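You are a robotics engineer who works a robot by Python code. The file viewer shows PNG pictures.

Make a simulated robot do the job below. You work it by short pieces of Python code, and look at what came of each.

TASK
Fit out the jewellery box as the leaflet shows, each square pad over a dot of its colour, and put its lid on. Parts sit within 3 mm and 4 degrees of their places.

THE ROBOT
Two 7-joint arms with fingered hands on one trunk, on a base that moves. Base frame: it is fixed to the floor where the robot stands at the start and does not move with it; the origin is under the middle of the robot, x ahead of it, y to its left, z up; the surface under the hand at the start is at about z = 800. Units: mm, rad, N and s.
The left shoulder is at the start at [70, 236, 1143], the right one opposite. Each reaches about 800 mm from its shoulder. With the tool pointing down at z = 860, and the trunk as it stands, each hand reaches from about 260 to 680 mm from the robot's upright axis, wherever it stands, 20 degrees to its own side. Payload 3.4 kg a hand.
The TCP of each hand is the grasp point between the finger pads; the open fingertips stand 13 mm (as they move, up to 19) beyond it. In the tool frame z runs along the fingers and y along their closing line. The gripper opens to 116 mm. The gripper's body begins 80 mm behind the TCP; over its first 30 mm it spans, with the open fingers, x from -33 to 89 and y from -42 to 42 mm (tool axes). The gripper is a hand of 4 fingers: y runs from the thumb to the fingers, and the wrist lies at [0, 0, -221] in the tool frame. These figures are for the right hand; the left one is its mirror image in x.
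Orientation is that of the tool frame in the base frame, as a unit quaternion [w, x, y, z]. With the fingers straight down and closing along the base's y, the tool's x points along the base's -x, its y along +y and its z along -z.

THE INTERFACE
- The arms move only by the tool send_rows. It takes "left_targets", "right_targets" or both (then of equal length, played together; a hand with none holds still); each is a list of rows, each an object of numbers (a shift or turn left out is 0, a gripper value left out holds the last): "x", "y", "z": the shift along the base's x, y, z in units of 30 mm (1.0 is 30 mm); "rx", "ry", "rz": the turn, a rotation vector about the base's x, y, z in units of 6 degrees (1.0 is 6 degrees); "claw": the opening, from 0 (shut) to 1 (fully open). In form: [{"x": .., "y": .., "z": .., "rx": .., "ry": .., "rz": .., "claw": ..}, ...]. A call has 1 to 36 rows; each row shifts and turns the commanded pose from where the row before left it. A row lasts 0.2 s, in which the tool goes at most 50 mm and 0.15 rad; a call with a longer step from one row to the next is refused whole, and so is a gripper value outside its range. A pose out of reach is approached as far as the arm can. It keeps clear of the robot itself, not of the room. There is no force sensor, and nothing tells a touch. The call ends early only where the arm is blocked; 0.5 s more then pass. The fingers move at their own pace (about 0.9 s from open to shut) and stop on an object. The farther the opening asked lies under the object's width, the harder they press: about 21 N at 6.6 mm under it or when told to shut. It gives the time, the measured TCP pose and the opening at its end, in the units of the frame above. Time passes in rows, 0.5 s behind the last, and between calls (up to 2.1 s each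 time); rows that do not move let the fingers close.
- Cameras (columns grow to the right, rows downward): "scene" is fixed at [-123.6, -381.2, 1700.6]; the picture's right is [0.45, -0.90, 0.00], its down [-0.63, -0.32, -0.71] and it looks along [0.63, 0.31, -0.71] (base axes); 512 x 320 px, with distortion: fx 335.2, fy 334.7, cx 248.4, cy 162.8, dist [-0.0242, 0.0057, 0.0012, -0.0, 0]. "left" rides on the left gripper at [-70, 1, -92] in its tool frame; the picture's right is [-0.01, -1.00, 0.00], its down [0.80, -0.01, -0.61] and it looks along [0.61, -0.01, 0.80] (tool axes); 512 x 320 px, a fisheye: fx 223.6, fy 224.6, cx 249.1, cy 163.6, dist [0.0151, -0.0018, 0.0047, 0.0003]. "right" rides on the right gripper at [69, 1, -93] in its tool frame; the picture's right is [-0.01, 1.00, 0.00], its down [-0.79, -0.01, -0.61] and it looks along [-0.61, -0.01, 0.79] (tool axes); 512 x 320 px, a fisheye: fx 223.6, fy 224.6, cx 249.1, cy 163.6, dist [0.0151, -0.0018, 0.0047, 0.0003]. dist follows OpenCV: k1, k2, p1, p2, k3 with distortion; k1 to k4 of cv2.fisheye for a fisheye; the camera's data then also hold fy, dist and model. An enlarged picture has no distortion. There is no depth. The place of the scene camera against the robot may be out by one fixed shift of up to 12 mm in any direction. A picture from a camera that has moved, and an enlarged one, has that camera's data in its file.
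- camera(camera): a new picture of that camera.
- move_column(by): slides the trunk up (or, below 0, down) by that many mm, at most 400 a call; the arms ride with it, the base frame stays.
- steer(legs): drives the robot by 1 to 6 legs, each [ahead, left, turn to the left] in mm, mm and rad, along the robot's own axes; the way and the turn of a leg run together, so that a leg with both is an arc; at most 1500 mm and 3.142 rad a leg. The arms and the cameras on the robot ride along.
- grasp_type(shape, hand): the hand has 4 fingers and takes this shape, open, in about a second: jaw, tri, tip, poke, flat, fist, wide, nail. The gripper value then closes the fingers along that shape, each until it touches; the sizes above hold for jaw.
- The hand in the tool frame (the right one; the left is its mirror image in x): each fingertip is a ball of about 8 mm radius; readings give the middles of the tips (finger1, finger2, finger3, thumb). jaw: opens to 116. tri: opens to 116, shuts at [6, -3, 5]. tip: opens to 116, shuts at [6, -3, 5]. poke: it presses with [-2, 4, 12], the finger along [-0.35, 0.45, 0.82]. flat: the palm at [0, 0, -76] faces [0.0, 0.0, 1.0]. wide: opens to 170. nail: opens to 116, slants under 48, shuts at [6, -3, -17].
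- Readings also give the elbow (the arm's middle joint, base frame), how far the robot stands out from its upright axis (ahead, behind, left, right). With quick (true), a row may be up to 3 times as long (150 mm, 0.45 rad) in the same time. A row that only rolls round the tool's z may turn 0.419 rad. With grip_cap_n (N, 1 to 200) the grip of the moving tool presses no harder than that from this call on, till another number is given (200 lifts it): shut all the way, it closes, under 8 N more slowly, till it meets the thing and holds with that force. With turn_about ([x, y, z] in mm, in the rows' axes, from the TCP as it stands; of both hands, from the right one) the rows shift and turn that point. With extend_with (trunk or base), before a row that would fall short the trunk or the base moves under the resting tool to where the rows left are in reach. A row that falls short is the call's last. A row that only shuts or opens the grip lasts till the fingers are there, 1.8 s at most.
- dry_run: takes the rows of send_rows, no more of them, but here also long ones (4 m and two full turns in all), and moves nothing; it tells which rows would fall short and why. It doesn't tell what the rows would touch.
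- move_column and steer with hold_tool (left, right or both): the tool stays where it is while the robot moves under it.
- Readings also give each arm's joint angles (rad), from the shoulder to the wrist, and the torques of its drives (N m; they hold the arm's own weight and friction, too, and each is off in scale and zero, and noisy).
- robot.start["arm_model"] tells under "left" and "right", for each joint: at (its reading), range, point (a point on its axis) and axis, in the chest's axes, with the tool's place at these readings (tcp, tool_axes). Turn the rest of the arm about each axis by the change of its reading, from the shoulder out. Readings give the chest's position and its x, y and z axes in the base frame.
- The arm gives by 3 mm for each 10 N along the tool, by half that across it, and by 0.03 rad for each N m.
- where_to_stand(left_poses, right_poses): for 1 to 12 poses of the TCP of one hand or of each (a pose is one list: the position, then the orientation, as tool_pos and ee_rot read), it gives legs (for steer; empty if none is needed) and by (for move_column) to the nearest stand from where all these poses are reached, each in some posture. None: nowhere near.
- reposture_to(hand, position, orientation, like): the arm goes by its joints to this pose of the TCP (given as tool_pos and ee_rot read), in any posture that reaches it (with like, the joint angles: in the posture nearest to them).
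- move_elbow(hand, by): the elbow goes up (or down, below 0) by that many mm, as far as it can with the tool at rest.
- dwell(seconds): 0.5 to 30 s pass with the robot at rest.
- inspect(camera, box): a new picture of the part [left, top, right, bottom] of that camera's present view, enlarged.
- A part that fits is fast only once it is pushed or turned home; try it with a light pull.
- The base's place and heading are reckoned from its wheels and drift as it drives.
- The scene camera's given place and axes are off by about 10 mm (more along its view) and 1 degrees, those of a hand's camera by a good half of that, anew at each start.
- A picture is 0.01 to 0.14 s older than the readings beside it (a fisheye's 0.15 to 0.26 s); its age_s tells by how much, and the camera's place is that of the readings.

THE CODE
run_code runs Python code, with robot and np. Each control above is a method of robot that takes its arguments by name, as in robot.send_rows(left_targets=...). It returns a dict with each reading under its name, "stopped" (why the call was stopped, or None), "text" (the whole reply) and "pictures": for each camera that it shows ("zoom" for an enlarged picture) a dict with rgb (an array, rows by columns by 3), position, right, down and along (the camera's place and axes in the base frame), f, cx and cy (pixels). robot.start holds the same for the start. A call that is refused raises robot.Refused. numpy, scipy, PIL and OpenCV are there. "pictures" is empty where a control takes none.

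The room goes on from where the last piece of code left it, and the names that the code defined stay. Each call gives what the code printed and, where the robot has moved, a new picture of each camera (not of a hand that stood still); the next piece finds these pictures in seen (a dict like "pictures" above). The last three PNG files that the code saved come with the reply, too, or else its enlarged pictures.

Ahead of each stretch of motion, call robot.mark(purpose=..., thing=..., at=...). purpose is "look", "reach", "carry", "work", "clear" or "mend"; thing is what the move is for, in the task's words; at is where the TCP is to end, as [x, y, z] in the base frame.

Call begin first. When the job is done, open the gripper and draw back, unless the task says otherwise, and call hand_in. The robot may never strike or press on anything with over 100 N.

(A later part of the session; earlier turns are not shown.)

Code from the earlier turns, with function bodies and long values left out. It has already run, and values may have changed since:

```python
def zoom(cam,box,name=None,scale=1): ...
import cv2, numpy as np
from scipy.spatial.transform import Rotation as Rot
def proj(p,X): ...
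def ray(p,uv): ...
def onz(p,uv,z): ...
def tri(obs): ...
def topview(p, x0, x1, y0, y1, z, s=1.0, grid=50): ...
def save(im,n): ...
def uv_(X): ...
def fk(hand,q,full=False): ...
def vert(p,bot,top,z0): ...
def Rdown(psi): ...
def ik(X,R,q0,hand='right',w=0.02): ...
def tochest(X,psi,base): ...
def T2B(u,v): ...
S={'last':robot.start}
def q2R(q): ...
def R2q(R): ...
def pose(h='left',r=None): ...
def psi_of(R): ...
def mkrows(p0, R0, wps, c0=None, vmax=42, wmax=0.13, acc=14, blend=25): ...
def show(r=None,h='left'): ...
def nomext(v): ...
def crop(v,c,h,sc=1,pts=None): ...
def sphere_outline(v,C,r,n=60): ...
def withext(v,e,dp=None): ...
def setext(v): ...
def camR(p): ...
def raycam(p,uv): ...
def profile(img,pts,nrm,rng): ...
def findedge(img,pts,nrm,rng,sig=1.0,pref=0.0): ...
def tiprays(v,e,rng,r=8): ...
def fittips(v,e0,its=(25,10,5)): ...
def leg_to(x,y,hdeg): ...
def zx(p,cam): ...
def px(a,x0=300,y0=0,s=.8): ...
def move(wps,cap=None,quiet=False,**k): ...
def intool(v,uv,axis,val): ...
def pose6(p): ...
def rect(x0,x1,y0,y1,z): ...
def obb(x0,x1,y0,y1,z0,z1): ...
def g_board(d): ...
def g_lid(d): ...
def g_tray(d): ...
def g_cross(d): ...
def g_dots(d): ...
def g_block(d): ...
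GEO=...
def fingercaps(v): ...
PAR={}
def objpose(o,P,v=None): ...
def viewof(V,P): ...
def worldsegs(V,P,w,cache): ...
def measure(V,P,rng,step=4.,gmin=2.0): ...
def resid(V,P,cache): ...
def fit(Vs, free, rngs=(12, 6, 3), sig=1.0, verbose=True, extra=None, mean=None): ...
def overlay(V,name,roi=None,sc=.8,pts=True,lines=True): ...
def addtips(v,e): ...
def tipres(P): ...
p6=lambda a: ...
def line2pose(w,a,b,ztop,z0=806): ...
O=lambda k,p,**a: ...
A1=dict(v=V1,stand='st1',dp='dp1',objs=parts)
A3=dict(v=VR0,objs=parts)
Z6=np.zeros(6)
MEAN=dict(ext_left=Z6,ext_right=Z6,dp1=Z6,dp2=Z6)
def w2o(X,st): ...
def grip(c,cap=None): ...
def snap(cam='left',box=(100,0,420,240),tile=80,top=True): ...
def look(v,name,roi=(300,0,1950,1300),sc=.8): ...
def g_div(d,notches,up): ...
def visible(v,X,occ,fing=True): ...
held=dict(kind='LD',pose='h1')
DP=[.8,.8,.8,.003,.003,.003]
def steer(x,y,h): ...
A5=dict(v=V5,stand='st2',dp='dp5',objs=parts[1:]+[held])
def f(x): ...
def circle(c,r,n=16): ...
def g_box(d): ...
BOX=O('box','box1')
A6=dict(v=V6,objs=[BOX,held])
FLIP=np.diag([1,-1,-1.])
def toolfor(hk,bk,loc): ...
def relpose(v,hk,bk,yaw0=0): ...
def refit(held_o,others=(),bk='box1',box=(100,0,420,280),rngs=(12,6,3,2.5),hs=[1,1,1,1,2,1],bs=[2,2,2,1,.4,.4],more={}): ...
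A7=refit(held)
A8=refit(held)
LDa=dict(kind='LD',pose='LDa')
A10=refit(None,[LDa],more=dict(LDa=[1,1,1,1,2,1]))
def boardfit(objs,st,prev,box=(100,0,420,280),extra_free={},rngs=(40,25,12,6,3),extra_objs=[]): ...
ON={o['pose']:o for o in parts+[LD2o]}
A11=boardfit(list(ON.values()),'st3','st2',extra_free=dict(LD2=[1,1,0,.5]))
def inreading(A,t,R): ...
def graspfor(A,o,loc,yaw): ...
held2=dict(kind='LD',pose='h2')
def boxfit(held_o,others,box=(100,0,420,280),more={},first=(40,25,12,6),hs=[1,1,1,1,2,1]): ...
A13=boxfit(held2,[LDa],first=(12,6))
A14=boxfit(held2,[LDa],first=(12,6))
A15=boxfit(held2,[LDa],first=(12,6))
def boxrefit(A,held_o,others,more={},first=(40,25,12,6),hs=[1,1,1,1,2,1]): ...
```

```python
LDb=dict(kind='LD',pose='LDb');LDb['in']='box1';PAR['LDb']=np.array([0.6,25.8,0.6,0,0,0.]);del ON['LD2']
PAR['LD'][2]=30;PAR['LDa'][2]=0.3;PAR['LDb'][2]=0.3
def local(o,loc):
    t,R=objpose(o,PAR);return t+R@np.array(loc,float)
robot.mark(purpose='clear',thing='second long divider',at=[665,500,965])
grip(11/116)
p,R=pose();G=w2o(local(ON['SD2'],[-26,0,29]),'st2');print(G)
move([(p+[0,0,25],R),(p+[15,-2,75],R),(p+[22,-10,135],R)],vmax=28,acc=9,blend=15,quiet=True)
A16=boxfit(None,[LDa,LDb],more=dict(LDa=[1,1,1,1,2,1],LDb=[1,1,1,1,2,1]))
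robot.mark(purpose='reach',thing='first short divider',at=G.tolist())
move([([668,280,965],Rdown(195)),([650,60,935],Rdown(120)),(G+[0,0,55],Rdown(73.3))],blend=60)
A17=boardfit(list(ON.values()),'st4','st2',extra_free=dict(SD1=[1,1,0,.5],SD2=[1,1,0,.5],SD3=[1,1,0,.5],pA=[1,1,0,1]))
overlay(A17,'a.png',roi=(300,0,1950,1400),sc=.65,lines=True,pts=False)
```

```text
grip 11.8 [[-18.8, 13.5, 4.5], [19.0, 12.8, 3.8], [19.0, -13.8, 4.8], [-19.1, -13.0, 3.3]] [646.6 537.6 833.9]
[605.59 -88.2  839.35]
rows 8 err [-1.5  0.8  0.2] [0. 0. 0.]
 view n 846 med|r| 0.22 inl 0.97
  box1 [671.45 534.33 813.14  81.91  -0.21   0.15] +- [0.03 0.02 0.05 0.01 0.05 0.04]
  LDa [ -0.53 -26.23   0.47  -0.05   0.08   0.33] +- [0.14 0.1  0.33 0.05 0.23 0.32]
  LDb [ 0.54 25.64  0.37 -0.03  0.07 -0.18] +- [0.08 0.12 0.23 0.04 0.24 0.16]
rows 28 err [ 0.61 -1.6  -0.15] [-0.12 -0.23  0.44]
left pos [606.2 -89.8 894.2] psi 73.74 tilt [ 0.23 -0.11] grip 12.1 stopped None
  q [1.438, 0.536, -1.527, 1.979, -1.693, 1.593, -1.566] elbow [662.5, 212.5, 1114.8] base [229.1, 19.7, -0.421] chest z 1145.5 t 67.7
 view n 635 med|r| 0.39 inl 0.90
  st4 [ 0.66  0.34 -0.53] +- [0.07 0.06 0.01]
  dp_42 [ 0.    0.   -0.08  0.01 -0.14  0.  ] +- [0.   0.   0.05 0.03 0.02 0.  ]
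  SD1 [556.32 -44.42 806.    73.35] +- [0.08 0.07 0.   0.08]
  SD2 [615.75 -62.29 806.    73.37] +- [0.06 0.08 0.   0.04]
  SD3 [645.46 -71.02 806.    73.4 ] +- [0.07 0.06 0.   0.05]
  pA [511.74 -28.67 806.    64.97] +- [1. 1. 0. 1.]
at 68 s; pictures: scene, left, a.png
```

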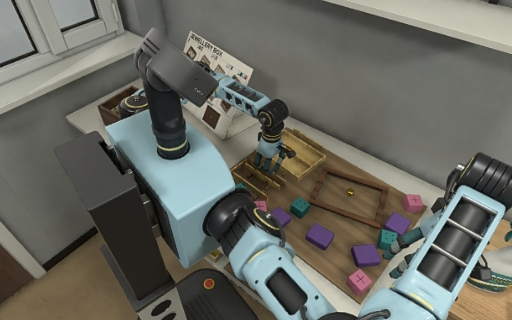

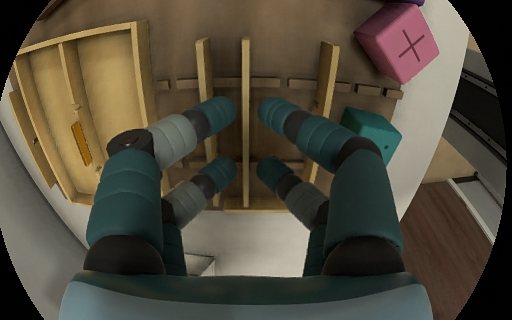

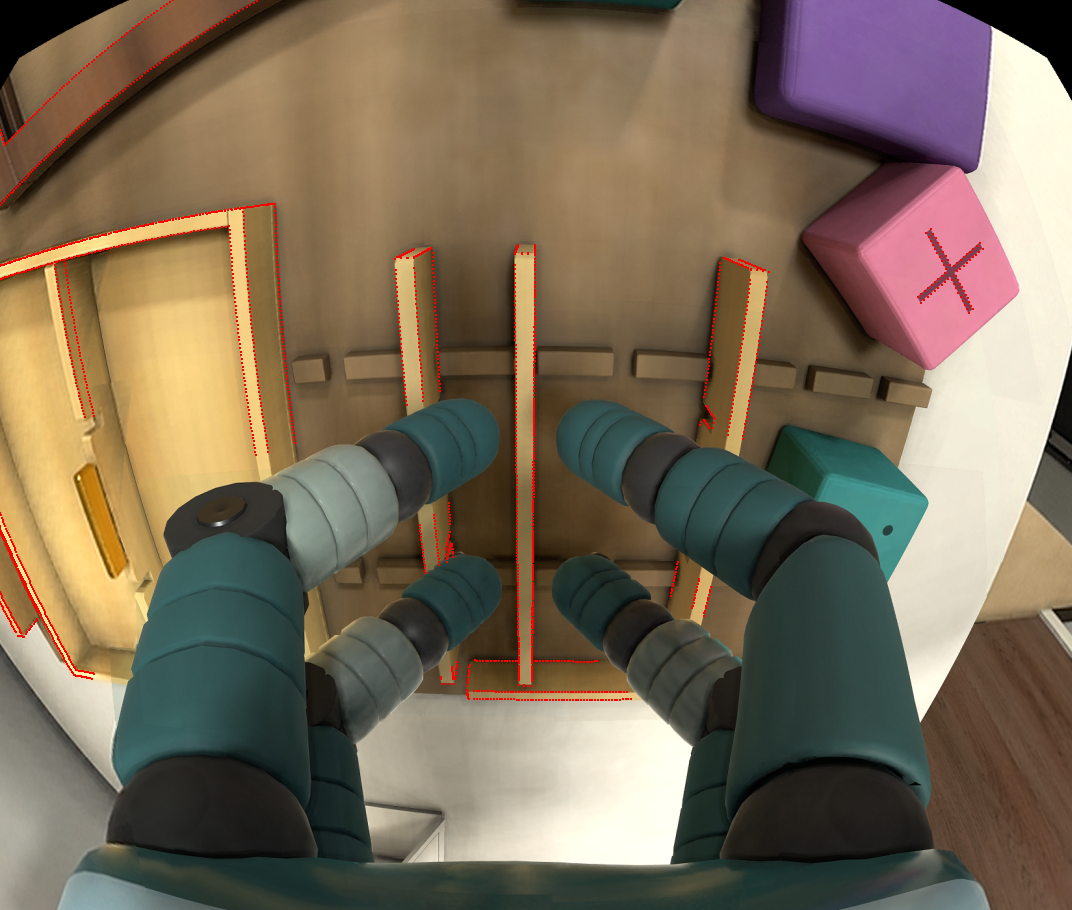

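```python
PAR['SD']=np.array([157.6,5,29.5,52,5.8,15,1.5]);PAR['tray'][5]=22.4;PAR['TD'][[4,6]]=[5.8,1.5]
for A in (A1,A3,A5): A['objs']=[o for o in A['objs'] if o['pose'] not in ('h1',)]+[dict(held,occ=True)]*(A is A5)
A11['objs']=list(A11['objs'])
fr={k:[1,1,0,.5] for k in ('SD1','SD2','SD3','TD1','TD2','tray1')}
fr.update(SD=[.6,.1,.6,0,.2,.5,.3],TD=[1,.1,1,0,.3,1,.3],tray=[1,1,1,.3,.3,1],brd=[0,0,1,0]);fr[A17['dp']]=[0,0,1,.003,.003,0];fr['st4']=[1,1,.2];fr['dp5']=DP;fr['dp1']=DP
fit([A1,A3,A5,A17],fr,rngs=(4,3,2.5))
overlay(A17,'a.png',roi=(300,250,1600,1150),sc=.9,lines=False)
```

```text
view n 1313 med|r| 0.27 inl 0.96
 view n 1389 med|r| 0.23 inl 0.94
 view n 850 med|r| 0.26 inl 0.97
 view n 633 med|r| 0.32 inl 0.98
  SD1 [556.62 -44.26 806.    73.33] +- [0.05 0.06 0.   0.05]
  SD2 [615.95 -62.02 806.    73.38] +- [0.05 0.05 0.   0.03]
  SD3 [645.61 -70.88 806.    73.36] +- [0.06 0.05 0.   0.04]
  TD1 [597.82  43.77 806.   -16.67] +- [0.09 0.1  0.   0.09]
  TD2 [ 884.99 -136.46  806.     69.53] +- [0.14 0.08 0.   0.1 ]
  tray1 [ 772.2  -108.19  806.     69.79] +- [0.1  0.07 0.   0.03]
  SD [157.64   4.92  28.93  52.     5.65  14.31   1.21] +- [0.1  0.04 0.1  0.   0.1  0.17 0.06]
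  TD [145.88   5.11  19.12   0.     5.66   9.48   1.48] +- [0.15 0.08 0.1  0.   0.17 0.22 0.12]
  tray [208.73 157.02  22.79   4.81   5.    22.98] +- [0.14 0.13 0.11 0.06 0.11 0.12]
  brd [0.   0.   4.27 0.  ] +- [0.   0.   0.07 0.  ]
  dp_42 [ 0.    0.   -0.12  0.01 -0.14  0.  ] +- [0.   0.   0.08 0.03 0.02 0.  ]
  st4 [ 0.78  0.25 -0.54] +- [0.06 0.06 0.02]
  dp5 [ 0.01  0.02 -0.67 -0.01  0.26 -0.01] +- [0.08 0.06 0.1  0.02 0.03 0.01]
  dp1 [ 1.07 -0.05 -0.01 -0.    0.21 -0.  ] +- [0.2  0.17 0.12 0.03 0.03 0.01]
at 68 s; pictures: a.png
```

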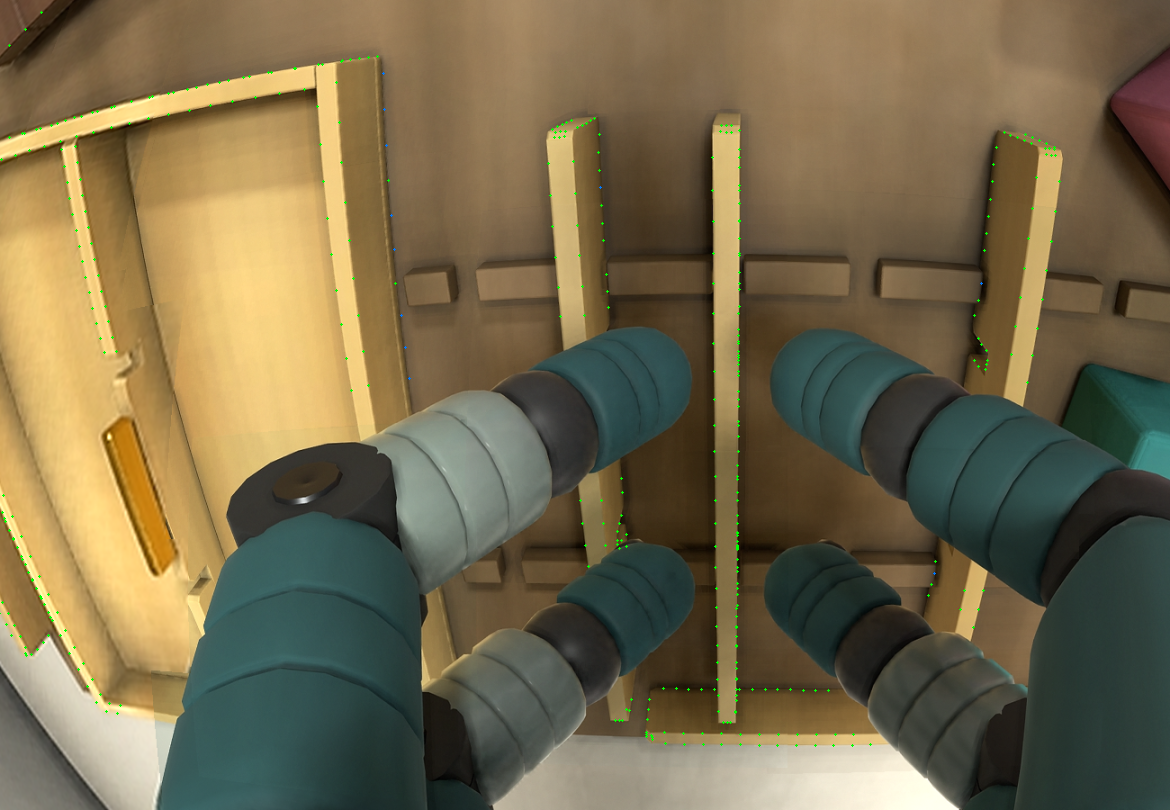

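```python
g,Rg=graspfor(A17,ON['SD2'],[-26,0.6,27.9],0);print(g,psi_of(Rg))
move([(g+[0,0,25],Rg,10.5/116),(g,Rg)],vmax=16,acc=7,blend=6)
def checkfit(objs,st,box=(140,0,380,280),rngs=(30,15,8,4,3),dp=[1.5,1.5,1.5,.004,.004,.004]):
    v=snap(box=box);k='dp_%d'%len(PAR);PAR[k]=np.zeros(6);MEAN[k]=Z6;A=dict(v=v,stand=st,dp=k,objs=objs);fit([A],{k:dp},rngs=rngs);return A
def inhand(A,o):
    w=viewof(A,PAR);t,R=objpose(o,PAR);F=w['tR']@FLIP;e=Rot.from_matrix(F.T@R).as_euler('ZYX',degrees=True);return np.r_[F.T@(t-w['tp']),e[0],e[2],e[1]]
A18=checkfit(list(ON.values()),'st4');print(inhand(A18,ON['SD2']));overlay(A18,'a.png',roi=(600,100,1600,1400),sc=.6,lines=False)
```

```text
[607.83 -86.49 838.28] 73.9142752025652
rows 5 err [-0.43 -0.31  1.62] [ 0.12  0.09 -0.33]
left pos [607.4 -86.8 839.9] psi 73.58 tilt [-0.23  0.11] grip 12.1 stopped None
  q [1.368, 0.539, -1.621, 1.941, -1.787, 1.489, -1.59] elbow [656.3, 212.1, 1092.8] base [229.1, 19.7, -0.421] chest z 1145.3 t 69.0
 view n 428 med|r| 0.41 inl 0.96
  dp_44 [ 0.71  0.81  1.52 -0.09  0.03  0.12] +- [0.02 0.02 0.03 0.02 0.01 0.01]
[ 25.52  -0.64 -31.13   0.21  -0.26  -0.04]
at 69 s; pictures: scene, left, a.png
```

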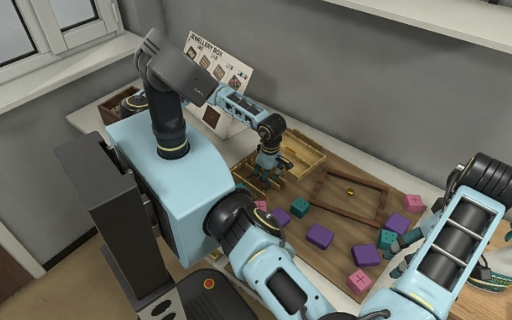

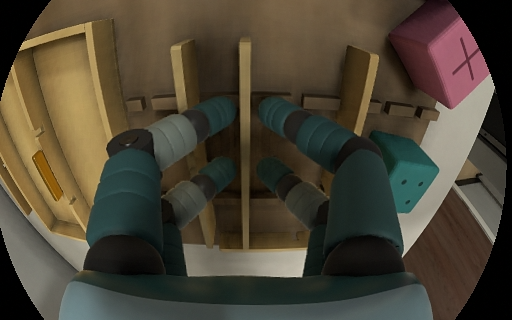

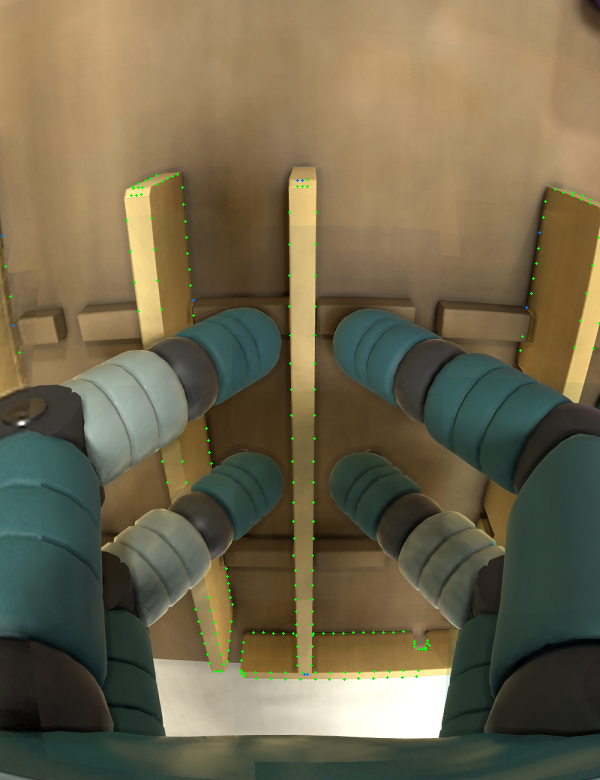

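```python
p,R=pose()
move([(p+[0,0,-3.5],R,8/116)],quiet=True)
grip(0,cap=14)
p,R=pose()
PAR['h3']=np.array([25.5,0,-27.8,0,0,0]);held3=dict(kind='SD',pose='h3');held3['in']='tool'
pt,Rt=toolfor('h3','box1',[52,0,98,90]);print(pt,psi_of(Rt))
robot.mark(purpose='carry',thing='first short divider',at=toolfor('h3','box1',[52,0,0,90])[0].tolist())
move([(p+[0,0,14],R)],vmax=7,acc=4,quiet=True)
move([(p+[0,0,70],R),([650,60,955],Rdown(105)),([680,300,975],Rdown(150)),(pt+[-3,-40,28],Rt),(pt,Rt)],blend=30)
A19=boxfit(held3,[LDa,LDb],hs=[1.5,1,1.5,1,1.5,.7]);print('rel',relpose(A19['v'],'h3','box1',90))
overlay(A19,'a.png',roi=(300,0,1950,1400),sc=.65,lines=False)
```

```text
rows 1 err [ 0.4 -0.1  0. ] [-0.18 -0.14  0.  ]
grip 8.9 [[-18.9, 7.0, 1.8], [19.4, 8.3, 3.2], [19.0, -7.2, 2.5], [-19.2, -9.5, 3.3]] [607.7 -86.8 835.9]
[703.6  582.61 938.89] 171.90871056630422
rows 3 err [ 1.2 -0.8 -0.9] [-0.09 -0.07 -0.16]
rows 21 err [-3.9   3.59  0.61] [ 0.06  0.2  -0.17]
left pos [699.7 586.2 939.5] psi 171.74 tilt [-0.01 -0.11] grip 8.9 stopped None
  q [1.496, 2.018, -1.478, 1.333, -1.541, 1.6, -1.972] elbow [411.5, 485.3, 1150.2] base [229.1, 19.7, -0.421] chest z 1142.6 t 76.1
 view n 648 med|r| 0.42 inl 0.91
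  box1 [670.49 532.84 812.46  81.95   0.42  -0.11] +- [0.04 0.02 0.05 0.02 0.04 0.04]
  h3 [ 25.71  -0.11 -26.93  -1.44   0.11  -0.28] +- [0.41 0.6  0.73 0.06 1.19 0.47]
rel [57.28  4.99 99.96 -1.65  0.32  0.16]
at 76 s; pictures: scene, left, a.png
```

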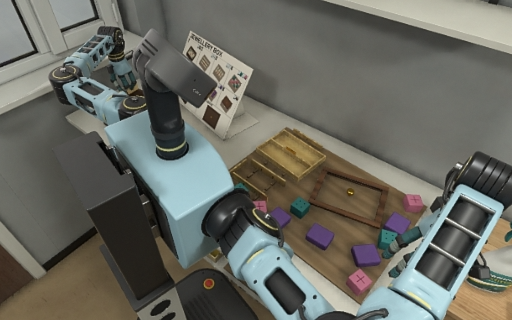

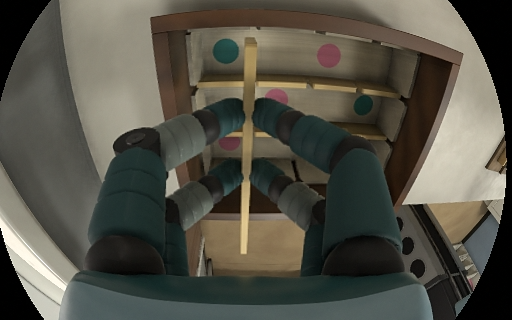

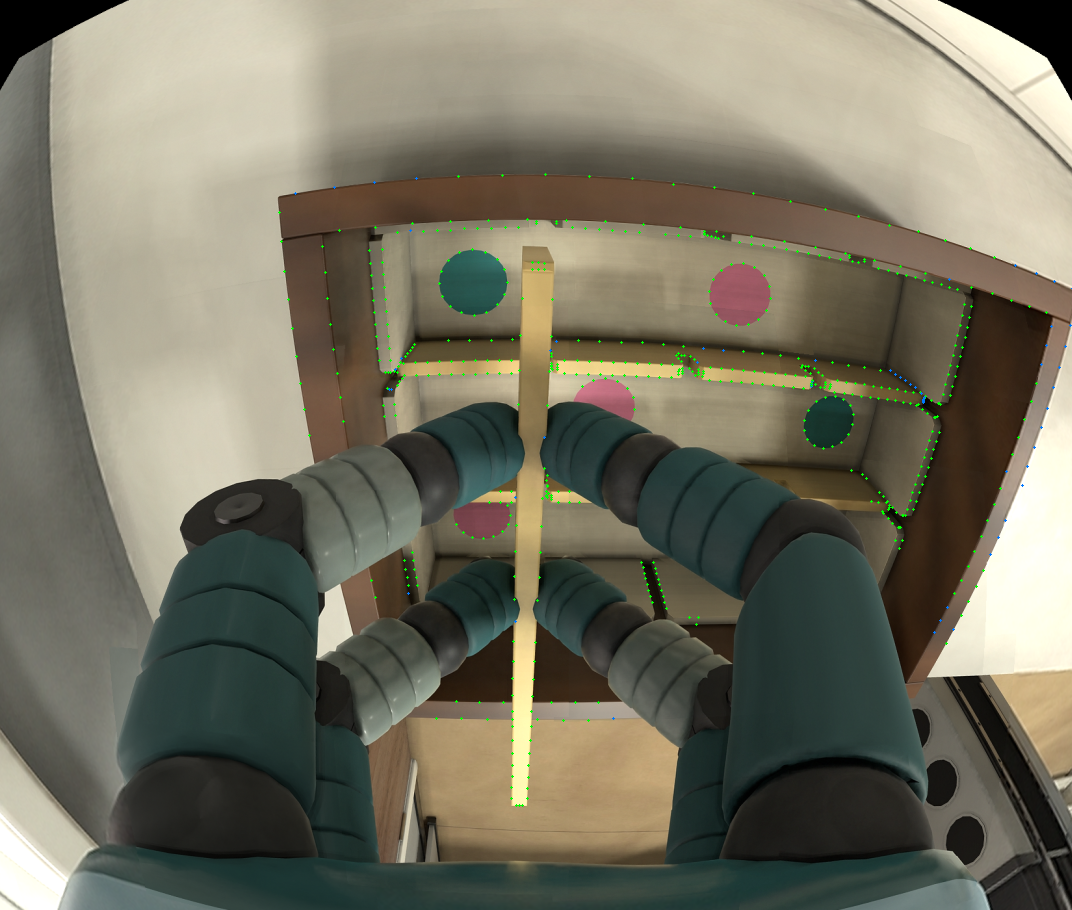

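```python
def clone(A,tag,objs,heldo=None):
    k='box_'+tag;PAR[k]=PAR['box1'].copy();os_=[O('box',k)]+[dict(o,**{'in':k}) for o in objs]+([dict(heldo,occ=True)] if heldo else [])
    B=dict(v=A['v'],objs=os_);fit([B],{k:[6,6,3,1,.3,.3]},rngs=(40,25,12,6,3),verbose=False);return B,k
CL=[clone(A6,'a',[],held),clone(A7,'b',[],held),clone(A8,'c',[],held),clone(A10,'d',[LDa]),clone(A13,'e',[LDa],held2),clone(A16,'f',[LDa,LDb]),clone(A19,'g',[LDa,LDb],held3)]
fr={k:[1,1,1,.5,.4,.4] for _,k in CL};fr.update(box=[1,1,1,2,1,2,.6,0,.5,.5,0],LDa=[1,1,0,.3,1,0],LDb=[1,1,0,.3,1,0],LD=[.3,.1,1,.1,.1,.5,.1])
PAR['LDa'][[2,5]]=0;PAR['LDb'][[2,5]]=0
fit([c for c,_ in CL],fr,rngs=(4,3,2.5))
overlay(CL[-1][0],'a.png',roi=(650,200,2000,1200),sc=.9,lines=False)
```

```text
view n 524 med|r| 0.19 inl 0.98
 view n 469 med|r| 0.19 inl 0.98
 view n 424 med|r| 0.21 inl 0.97
 view n 693 med|r| 0.16 inl 0.97
 view n 571 med|r| 0.23 inl 0.96
 view n 847 med|r| 0.17 inl 0.98
 view n 600 med|r| 0.22 inl 0.93
  box_a [673.28 530.44 812.07  81.76  -0.03   0.08] +- [0.03 0.03 0.08 0.02 0.06 0.05]
  box_b [673.32 530.23 812.7   81.7   -0.19  -0.04] +- [0.03 0.02 0.07 0.01 0.05 0.04]
  box_c [674.09 531.81 813.1   81.69  -0.25   0.07] +- [0.02 0.02 0.06 0.01 0.05 0.03]
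  box_d [673.76 530.91 814.74  81.62  -0.07   0.15] +- [0.03 0.03 0.07 0.01 0.05 0.04]
  box_e [670.78 533.46 811.89  82.03  -0.18   0.03] +- [0.03 0.02 0.07 0.01 0.06 0.04]
  box_f [671.45 534.34 813.24  81.91  -0.18   0.1 ] +- [0.03 0.02 0.07 0.01 0.05 0.04]
  box_g [670.47 532.86 812.62  81.92   0.43  -0.18] +- [0.04 0.03 0.07 0.02 0.04 0.04]
  box [105.41  79.38  10.72  86.12   3.89  43.94   5.83  52.     2.84  12.91   6.  ] +- [0.03 0.03 0.03 0.07 0.02 0.07 0.02 0.   0.08 0.01 0.  ]
  LDa [ -0.5  -26.24   0.    -0.01   0.1    0.  ] +- [0.04 0.05 0.   0.02 0.11 0.  ]
  LDb [ 0.44 25.64  0.   -0.01 -0.01  0.  ] +- [0.05 0.11 0.   0.03 0.22 0.  ]
  LD [209.8    4.88  30.02  52.01   5.85  15.89   1.48] +- [0.14 0.03 0.1  0.04 0.05 0.24 0.04]
at 76 s; pictures: a.png
```

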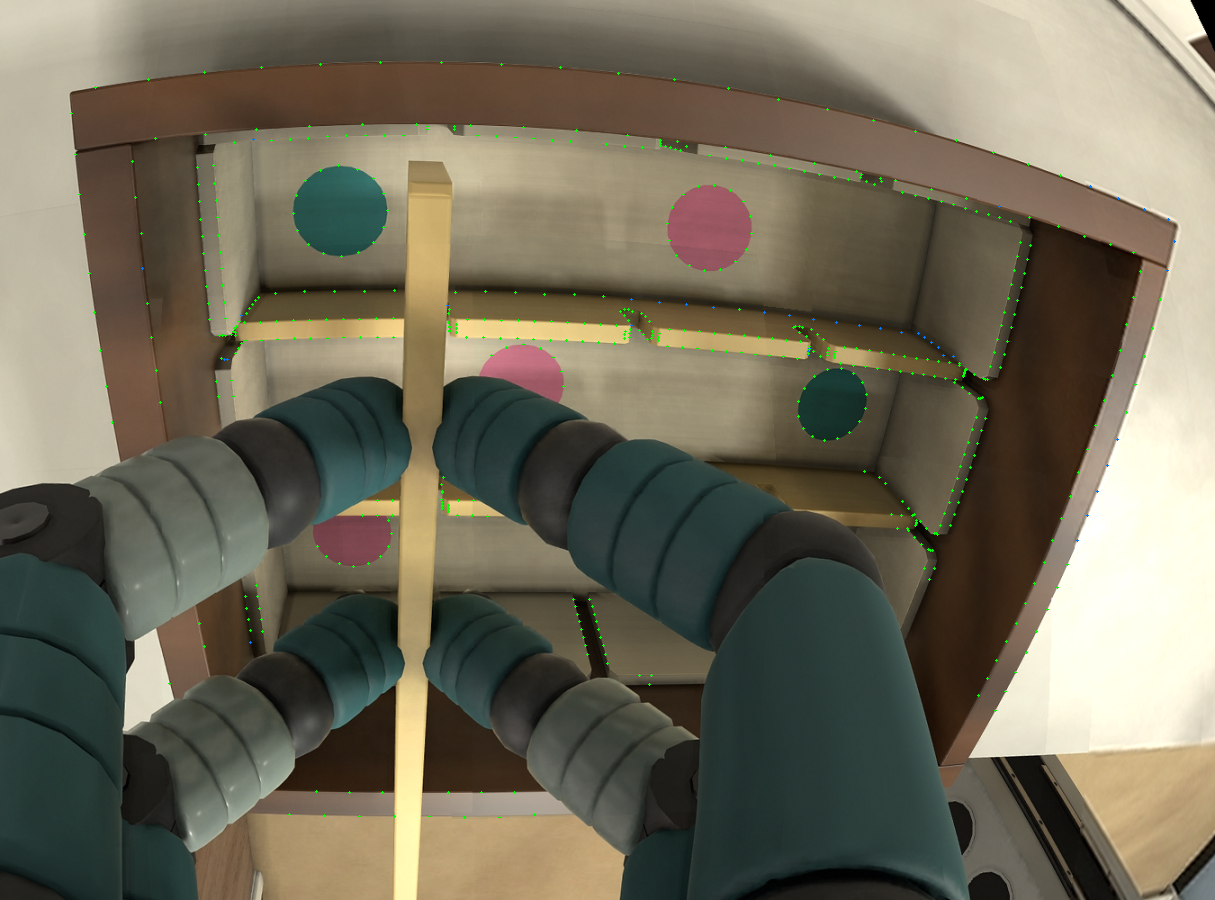

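```python
PAR['SD']=np.array([157.8,4.92,30,52,5.84,15.5,1.5]);PAR['TD'][2]=19.5
def g_div2(d,notches,up):
    sg,oc=g_div(d,notches,up);L,t,h,p,w,dep,ch=d
    return np.concatenate([sg,np.array([[(k*L/2,-t/2,ch),(k*L/2,t/2,ch)] for k in (-1,1)])]),oc
GEO['SD']=lambda d:g_div2(d,(-.5,.5),False);GEO['TD']=lambda d:g_div2(d,(0,),False)
import inspect as _i
def measure(V,P,rng,step=4.,gmin=2.0):
    w=viewof(V,P);SG,OC=worldsegs(V,P,w,{});ob=np.concatenate([np.full(len(s),i) for i,s in enumerate(SG)]);SG=np.concatenate(SG);idx=[];X=[];Dr=[]
    for i,(a,b) in enumerate(SG):
        if V['objs'][ob[i]].get('occ'): continue
        L=np.linalg.norm(b-a);n=int(np.clip(L/step,1 if L<2 else 3,24));s=(np.arange(n)+.5)/n
        if 2<L<9: s=np.array([.3,.5,.7]);n=3
        idx+=[i]*n;X.append(a+s[:,None]*(b-a));Dr.append(np.tile((b-a)/L,(n,1)))
    X=np.concatenate(X);Dr=np.concatenate(Dr);idx=np.array(idx);k=visible(w,X,OC);X,Dr,idx=X[k],Dr[k],idx[k]
    uv=proj(w,X);tn=proj(w,X+.3*Dr)-uv;ln=np.linalg.norm(tn,axis=1);tn/=np.maximum(ln,1e-9)[:,None];H,W=w['rgb'].shape[:2]
    dist=np.linalg.norm(X-w['position'],axis=1)
    k=(uv[:,0]>8)&(uv[:,1]>8)&(uv[:,0]<W-8)&(uv[:,1]<H-8)&(ln>0.3*w['f']/dist*0.07);k[k]=w['rgb'][uv[k,1].astype(int),uv[k,0].astype(int)].sum(1)>0
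    uv,tn,idx,X=uv[k],tn[k],idx[k],X[k]
    q,g=findedge(w['rgb'],uv,np.c_[-tn[:,1],tn[:,0]],rng,pref=1.5)
    k=g>gmin;cnt=np.bincount(idx[k],minlength=len(SG))
    V['obs']=dict(idx=idx[k],d=raycam(w,q[k]),q=q[k],ob=ob[idx[k]],w=np.minimum(1,np.sqrt(6/np.maximum(cnt[idx[k]],1)))*np.minimum(1,g[k]/5))
HS=[1.5,1,1.5,1,3,.7]
PAR['h3'][2]-=1
Ah=dict(v=A19['v'],objs=[held3]);fit([Ah],dict(h3=HS),rngs=(8,6,4,3));overlay(Ah,'a.png',roi=(1050,340,1200,490),sc=5,lines=False)
PAR['box1']=PAR['box_g'].copy();print('rel',relpose(A19['v'],'h3','box1',90))
```

```text
view n 115 med|r| 0.42 inl 0.97
  h3 [ 25.21  -0.65 -27.09  -1.4   -0.86   0.21] +- [0.11 0.04 0.25 0.03 0.12 0.14]
rel [57.9   4.52 99.57 -1.58 -0.57  0.65]
at 76 s; pictures: a.png
```

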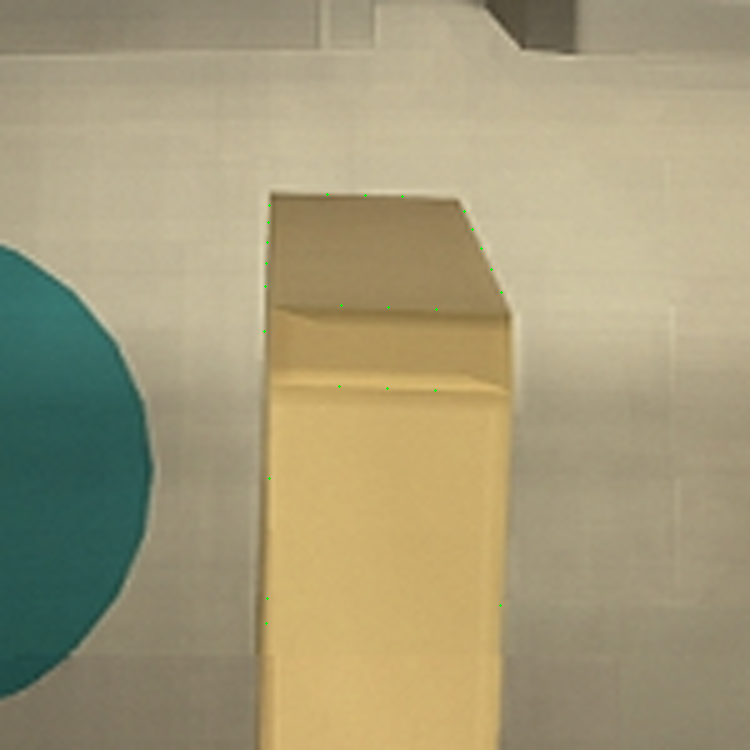

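```python
def boxfit(held_o,others,box=(100,0,420,280),more={},first=(40,25,12,6),hs=HS,pic='a.png',sc=.45):
    v=snap(box=box);A=dict(v=v,objs=[BOX]+list(others))
    if held_o:
        Ah=dict(v=v,objs=[held_o]);fit([Ah],{held_o['pose']:hs},rngs=(12,7,4),verbose=False);A['objs']=A['objs']+[dict(held_o,occ=True)]
    b0=PAR['box1'].copy();best=None
    for f_ in (first,(18,10,6),(60,40,25,12,6)):
        PAR['box1']=b0.copy();fit([A],dict(box1=[5,5,2,1,.2,.2]),rngs=f_+(3,),verbose=False);r=resid(A,PAR,{});score=np.sum(np.abs(r)<1)
        if best is None or score>best[0]: best=(score,PAR['box1'].copy())
    PAR['box1']=best[1]
    A['objs']=[BOX]+list(others)+([held_o] if held_o else []);fr=dict(box1=[2,2,2,1,.4,.4]);fr.update(more)
    if held_o: fr[held_o['pose']]=hs
    fit([A],fr,rngs=(5,3,2.5))
    if pic: overlay(A,pic,roi=(450,0,1850,1400),sc=sc,lines=False)
    return A
move([toolfor('h3','box1',[52,0,90,90])],vmax=8,acc=4,quiet=True)
A20=boxfit(held3,[LDa,LDb]);print('rel',relpose(A20['v'],'h3','box1',90))
```

```text
rows 3 err [ 0.48 -2.27  1.11] [ 0.16 -0.01  0.14]
 view n 672 med|r| 0.32 inl 0.90
  box1 [670.43 531.59 813.49  81.99   0.14   0.09] +- [0.04 0.02 0.05 0.02 0.04 0.05]
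  h3 [ 25.27  -0.71 -27.41  -1.4   -0.99  -0.06] +- [0.11 0.04 0.26 0.03 0.12 0.16]
rel [50.73 -1.11 90.18  0.07 -0.57 -0.57]
at 78 s; pictures: scene, left, a.png
```

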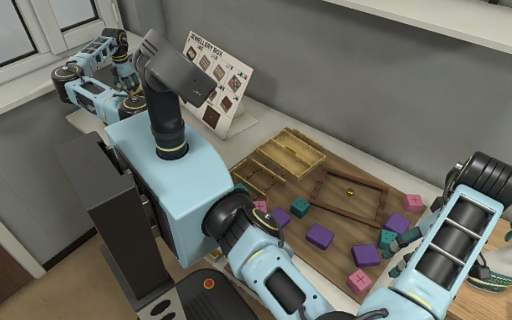

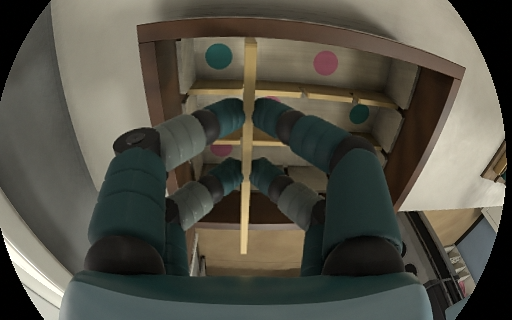

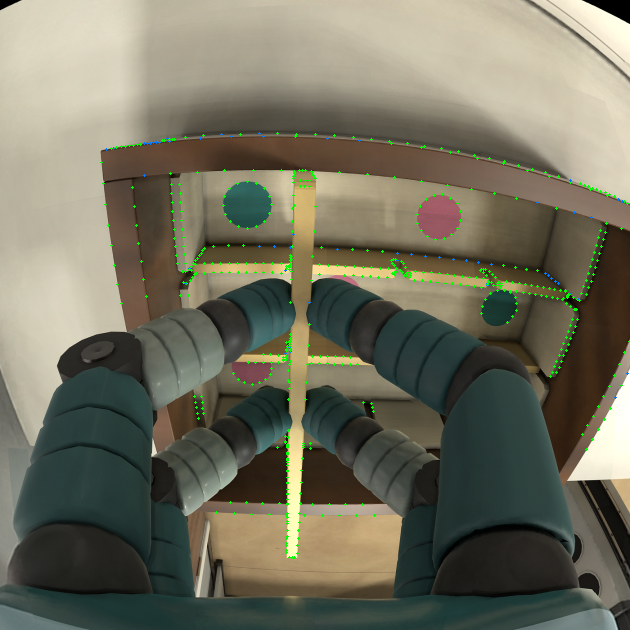

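```python
def g_box2(d):
    sg,oc=g_box(d);return np.concatenate([sg[:8],sg[16:]]),oc
GEO['box']=g_box2
def soft(A,hk,loc,g=0.75):
    # aim with part of the measured error corrected
    r=relpose(A['v'],hk,'box1',loc[3]);l=np.array(list(loc)+[0,0],float);l[:2]+=(1-g)*(r[:2]-l[:2]);l[3:]+=(1-g)*r[3:];return l
l=soft(A20,'h3',[52,0,88.5,90]);l2=l.copy();l2[2]=47.5
move([toolfor('h3','box1',l),toolfor('h3','box1',l2)],vmax=9,acc=2.5,blend=1,quiet=True)
A21=boxfit(held3,[LDa,LDb]);print('rel',relpose(A21['v'],'h3','box1',90))
```

```text
rows 8 err [ 1.08  2.18 -0.11] [0.01 0.16 0.16]
 view n 553 med|r| 0.31 inl 0.88
  box1 [671.16 534.15 811.61  82.07   0.16   0.05] +- [0.03 0.02 0.03 0.02 0.03 0.04]
  h3 [ 25.36  -0.98 -27.08  -1.77  -1.62   0.33] +- [0.41 0.04 0.71 0.03 0.13 0.45]
rel [51.58 -0.55 49.63 -0.26 -0.72  0.1 ]
at 80 s; pictures: scene, left, a.png
```

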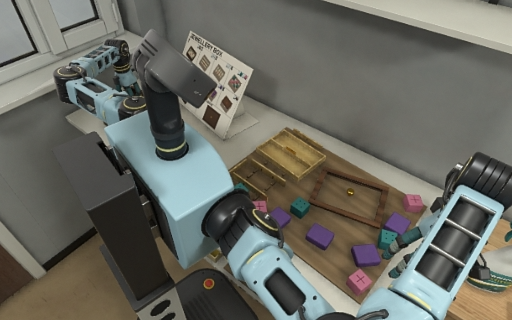

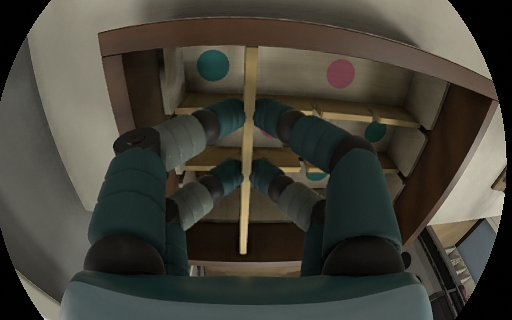

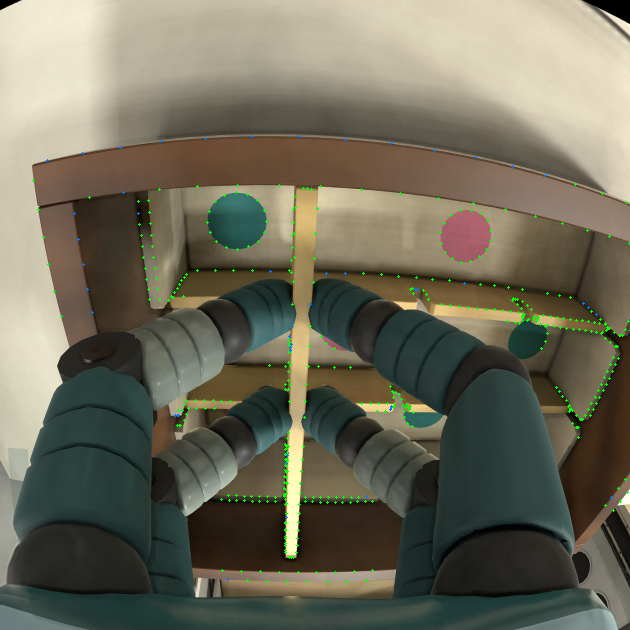

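```python
robot.mark(purpose='work',thing='first short divider',at=toolfor('h3','box1',[52,0,0,90])[0].tolist())
l=soft(A21,'h3',[52,0,46,90]);l2=l.copy();l2[2]=-1.5
move([toolfor('h3','box1',l),toolfor('h3','box1',l2)],vmax=7,acc=3,blend=1,quiet=True)
A22=boxfit(held3,[LDa,LDb],sc=.7,hs=[.5,1,1.5,1,3,.7]);print('rel',relpose(A22['v'],'h3','box1',90),S['last']['left_fingertips'])
```

```text
rows 9 err [-0.27 -1.87  2.97] [ 0.16 -0.48 -0.19]
 view n 405 med|r| 0.41 inl 0.91
  box1 [670.41 532.7  813.2   81.98   0.21   0.01] +- [0.03 0.02 0.02 0.02 0.02 0.02]
  h3 [ 25.3   -0.45 -26.01  -1.61  -0.55   0.5 ] +- [0.49 0.05 0.63 0.04 0.14 0.56]
rel [51.23 -0.87  0.72 -0.01  0.71  0.7 ] [[-18.9, 7.0, 1.8], [19.4, 8.3, 3.2], [19.0, -7.2, 2.5], [-19.2, -9.5, 3.3]]
at 82 s; pictures: scene, left, a.png
```

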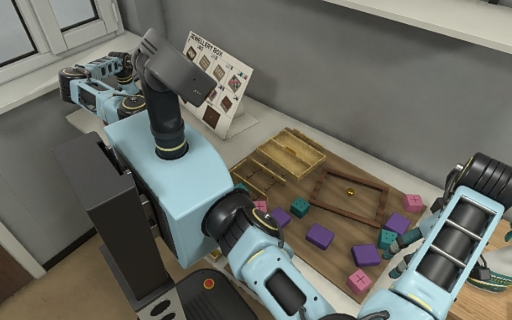

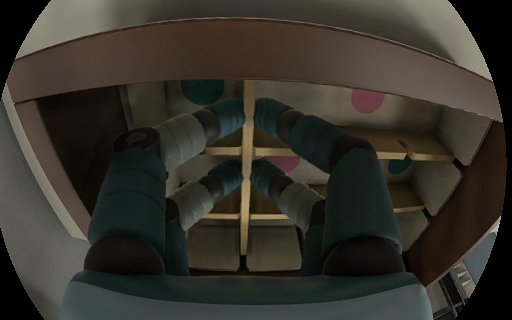

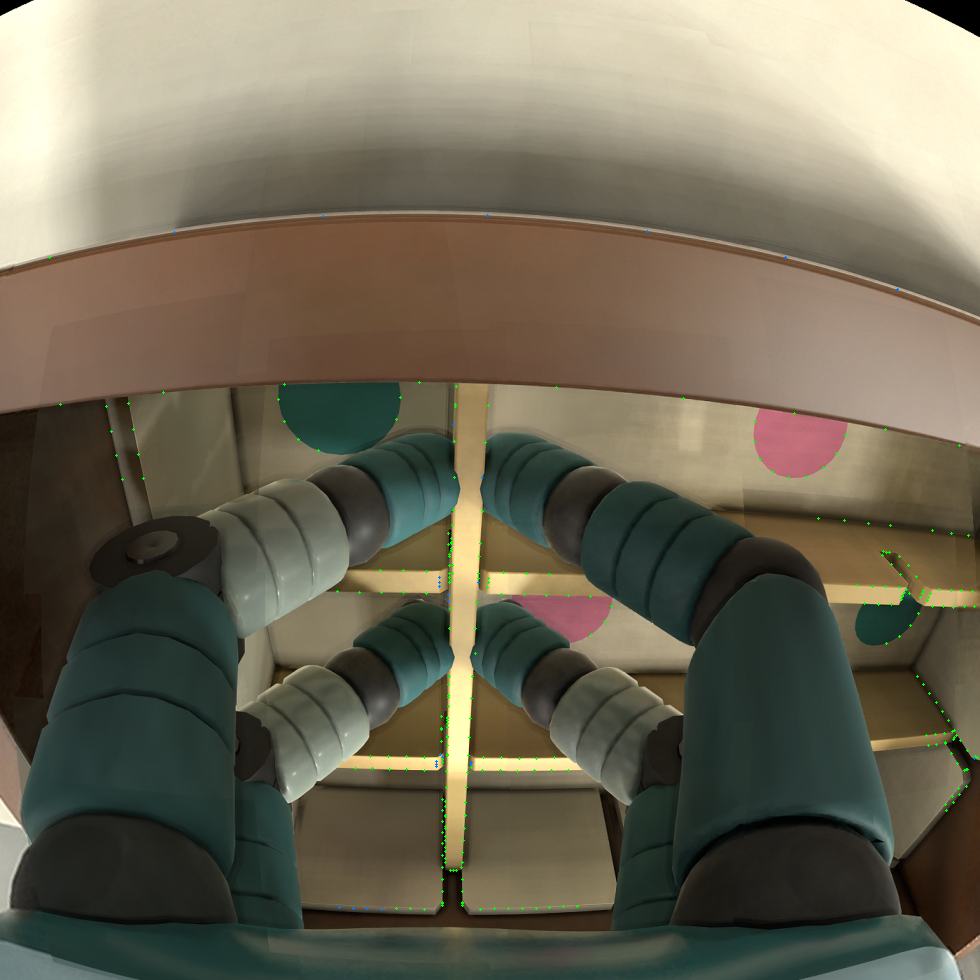

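```python
def inbox(kind,name,p):
    o=dict(kind=kind,pose=name);o['in']='box1';PAR[name]=np.array(p,float);return o
SDa=inbox('SD','SDa',[52,0,0,90,0,0]);del ON['SD2']
def boxdir(d): return pose6(PAR['box1'][:4])[1]@np.array(d,float)
robot.mark(purpose='clear',thing='first short divider',at=[690,540,970])
grip(11/116)
p,R=pose()
move([(p+[0,0,25],R),(p+boxdir([-15,0,75]),R),(p+boxdir([-40,0,135]),R)],vmax=28,acc=9,blend=15,quiet=True)
SL=[1,1,1.5,1,2,1]
A23=boxfit(None,[LDa,LDb,SDa],more=dict(LDa=SL,LDb=SL,SDa=SL),sc=.6)
G=w2o(local(ON['SD3'],[-26,0,25]),'st4');print(G)
robot.mark(purpose='reach',thing='second short divider',at=G.tolist())
move([([675,280,965],Rdown(145)),([660,60,935],Rdown(100),14/116),(G+[0,0,45],Rdown(73.9))],blend=60,quiet=True)
A24=checkfit(list(ON.values()),'st4',box=(100,0,420,280),rngs=(40,25,12,6,3));print(inhand(A24,ON['SD3']))
overlay(A24,'b.png',roi=(450,0,1850,1400),sc=.45,lines=False)
```

```text
grip 10.9 [[-18.8, 9.2, 3.4], [19.3, 9.7, 2.8], [19.0, -9.1, 3.3], [-19.3, -9.1, 2.9]] [705.3 580.1 835.6]
rows 8 err [ 0.08 -0.49  0.4 ] [-0.01 -0.11  0.  ]
 view n 654 med|r| 0.20 inl 0.96
  box1 [671.01 531.64 814.59  81.97   0.21   0.26] +- [0.04 0.03 0.05 0.02 0.04 0.07]
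  LDa [ -0.13 -26.05   0.05  -0.04   0.49  -0.07] +- [0.08 0.13 0.22 0.07 0.25 0.21]
  LDb [-0.12 25.58 -0.03 -0.13 -0.26  0.13] +- [0.31 0.55 1.19 0.51 0.52 0.65]
  SDa [51.93  0.1   0.18 89.95 -0.08 -0.06] +- [0.19 0.77 1.05 0.18 0.29 0.93]
[638.28 -95.22 835.27]
rows 19 err [-0.78  1.02 -0.67] [0.09 0.07 0.5 ]
 view n 513 med|r| 0.45 inl 0.89
  dp_54 [ 1.37 -0.38  0.95  0.04 -0.12  0.1 ] +- [0.04 0.04 0.04 0.03 0.02 0.01]
[ 25.06   0.14 -70.34  -0.61   0.01   0.14]
at 89 s; pictures: scene, left, a.png, b.png
```

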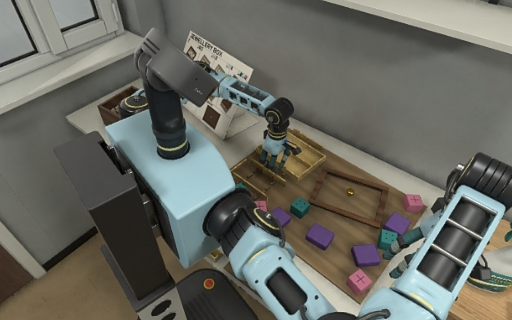

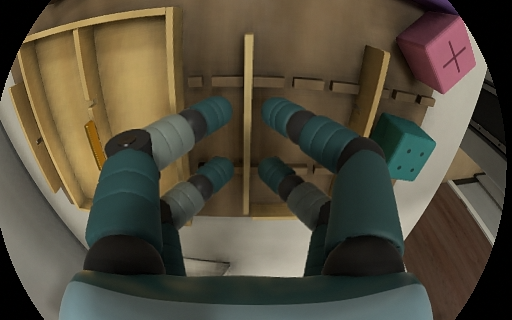

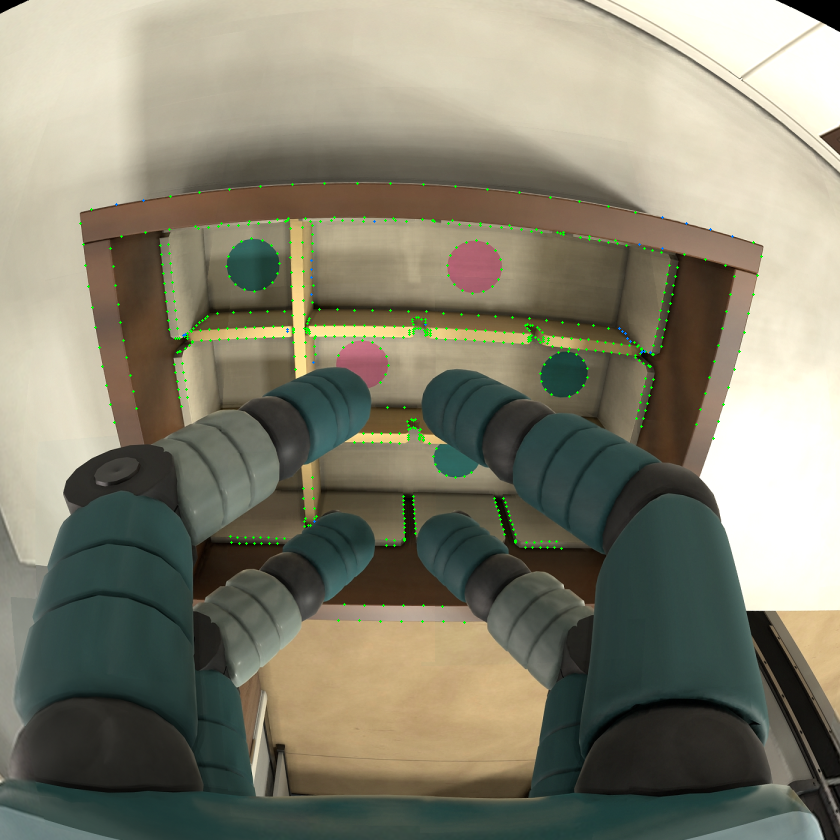

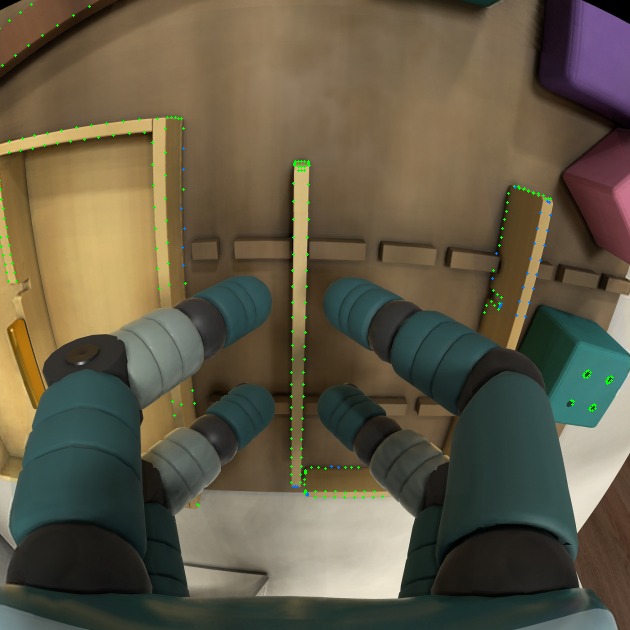

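```python
PAR['SD1'][2]=805;PAR['SD3'][2]=805
fit([A24],{A24['dp']:[1.5,1.5,1.5,.004,.004,.004]},rngs=(6,4,3))
g,Rg=graspfor(A24,ON['SD3'],[-26,0,25],0)
move([(g+[0,0,25],Rg),(g,Rg)],vmax=16,acc=7,blend=6,quiet=True)
grip(0,cap=14)
p,R=pose()
PAR['h4']=np.array([26,0,-25,-.5,0,0]);held4=dict(kind='SD',pose='h4');held4['in']='tool'
pt,Rt=toolfor('h4','box1',[-52,0,97,90]);print(pt,psi_of(Rt))
robot.mark(purpose='carry',thing='second short divider',at=toolfor('h4','box1',[-52,0,0,90])[0].tolist())
move([(p+[0,0,14],R)],vmax=7,acc=4,quiet=True)
move([(p+[0,0,70],R),([665,60,955],Rdown(105)),([680,280,972],Rdown(150)),(pt+[-3,-40,28],Rt),(pt,Rt)],blend=30,acc=10,quiet=True)
A25=boxfit(held4,[LDa,LDb,SDa],hs=[1.5,1,2,1,3,.7],sc=.6);print('rel',relpose(A25['v'],'h4','box1',90))
```

```text
view n 516 med|r| 0.39 inl 0.90
  dp_54 [ 1.39 -0.41  0.9   0.04 -0.12  0.1 ] +- [0.03 0.04 0.03 0.03 0.02 0.01]
rows 5 err [0.51 0.64 0.13] [ 0.45 -0.09  0.19]
grip 3.2 [[-18.5, 6.8, 4.0], [19.4, 8.2, 4.6], [18.9, -8.2, 4.3], [-18.5, -8.0, 4.1]] [637.8 -94.  833.5]
[690.05 477.23 936.72] 172.46468921667758
rows 3 err [ 0.1  0.4 -0.3] [-0.07  0.09  0.  ]
rows 20 err [ 1.85 -3.13  0.68] [ 0.25  0.09 -0.03]
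 view n 595 med|r| 0.33 inl 0.93
  box1 [671.38 531.57 811.92  81.87   0.13   0.2 ] +- [0.04 0.03 0.05 0.02 0.04 0.05]
  h4 [ 24.3   -0.53 -23.63  -1.47   0.65   1.1 ] +- [0.1  0.12 0.23 0.05 0.22 0.13]
rel [-54.07  -3.77 101.82  -0.91   0.48   0.88]
at 98 s; pictures: scene, left, a.png
```

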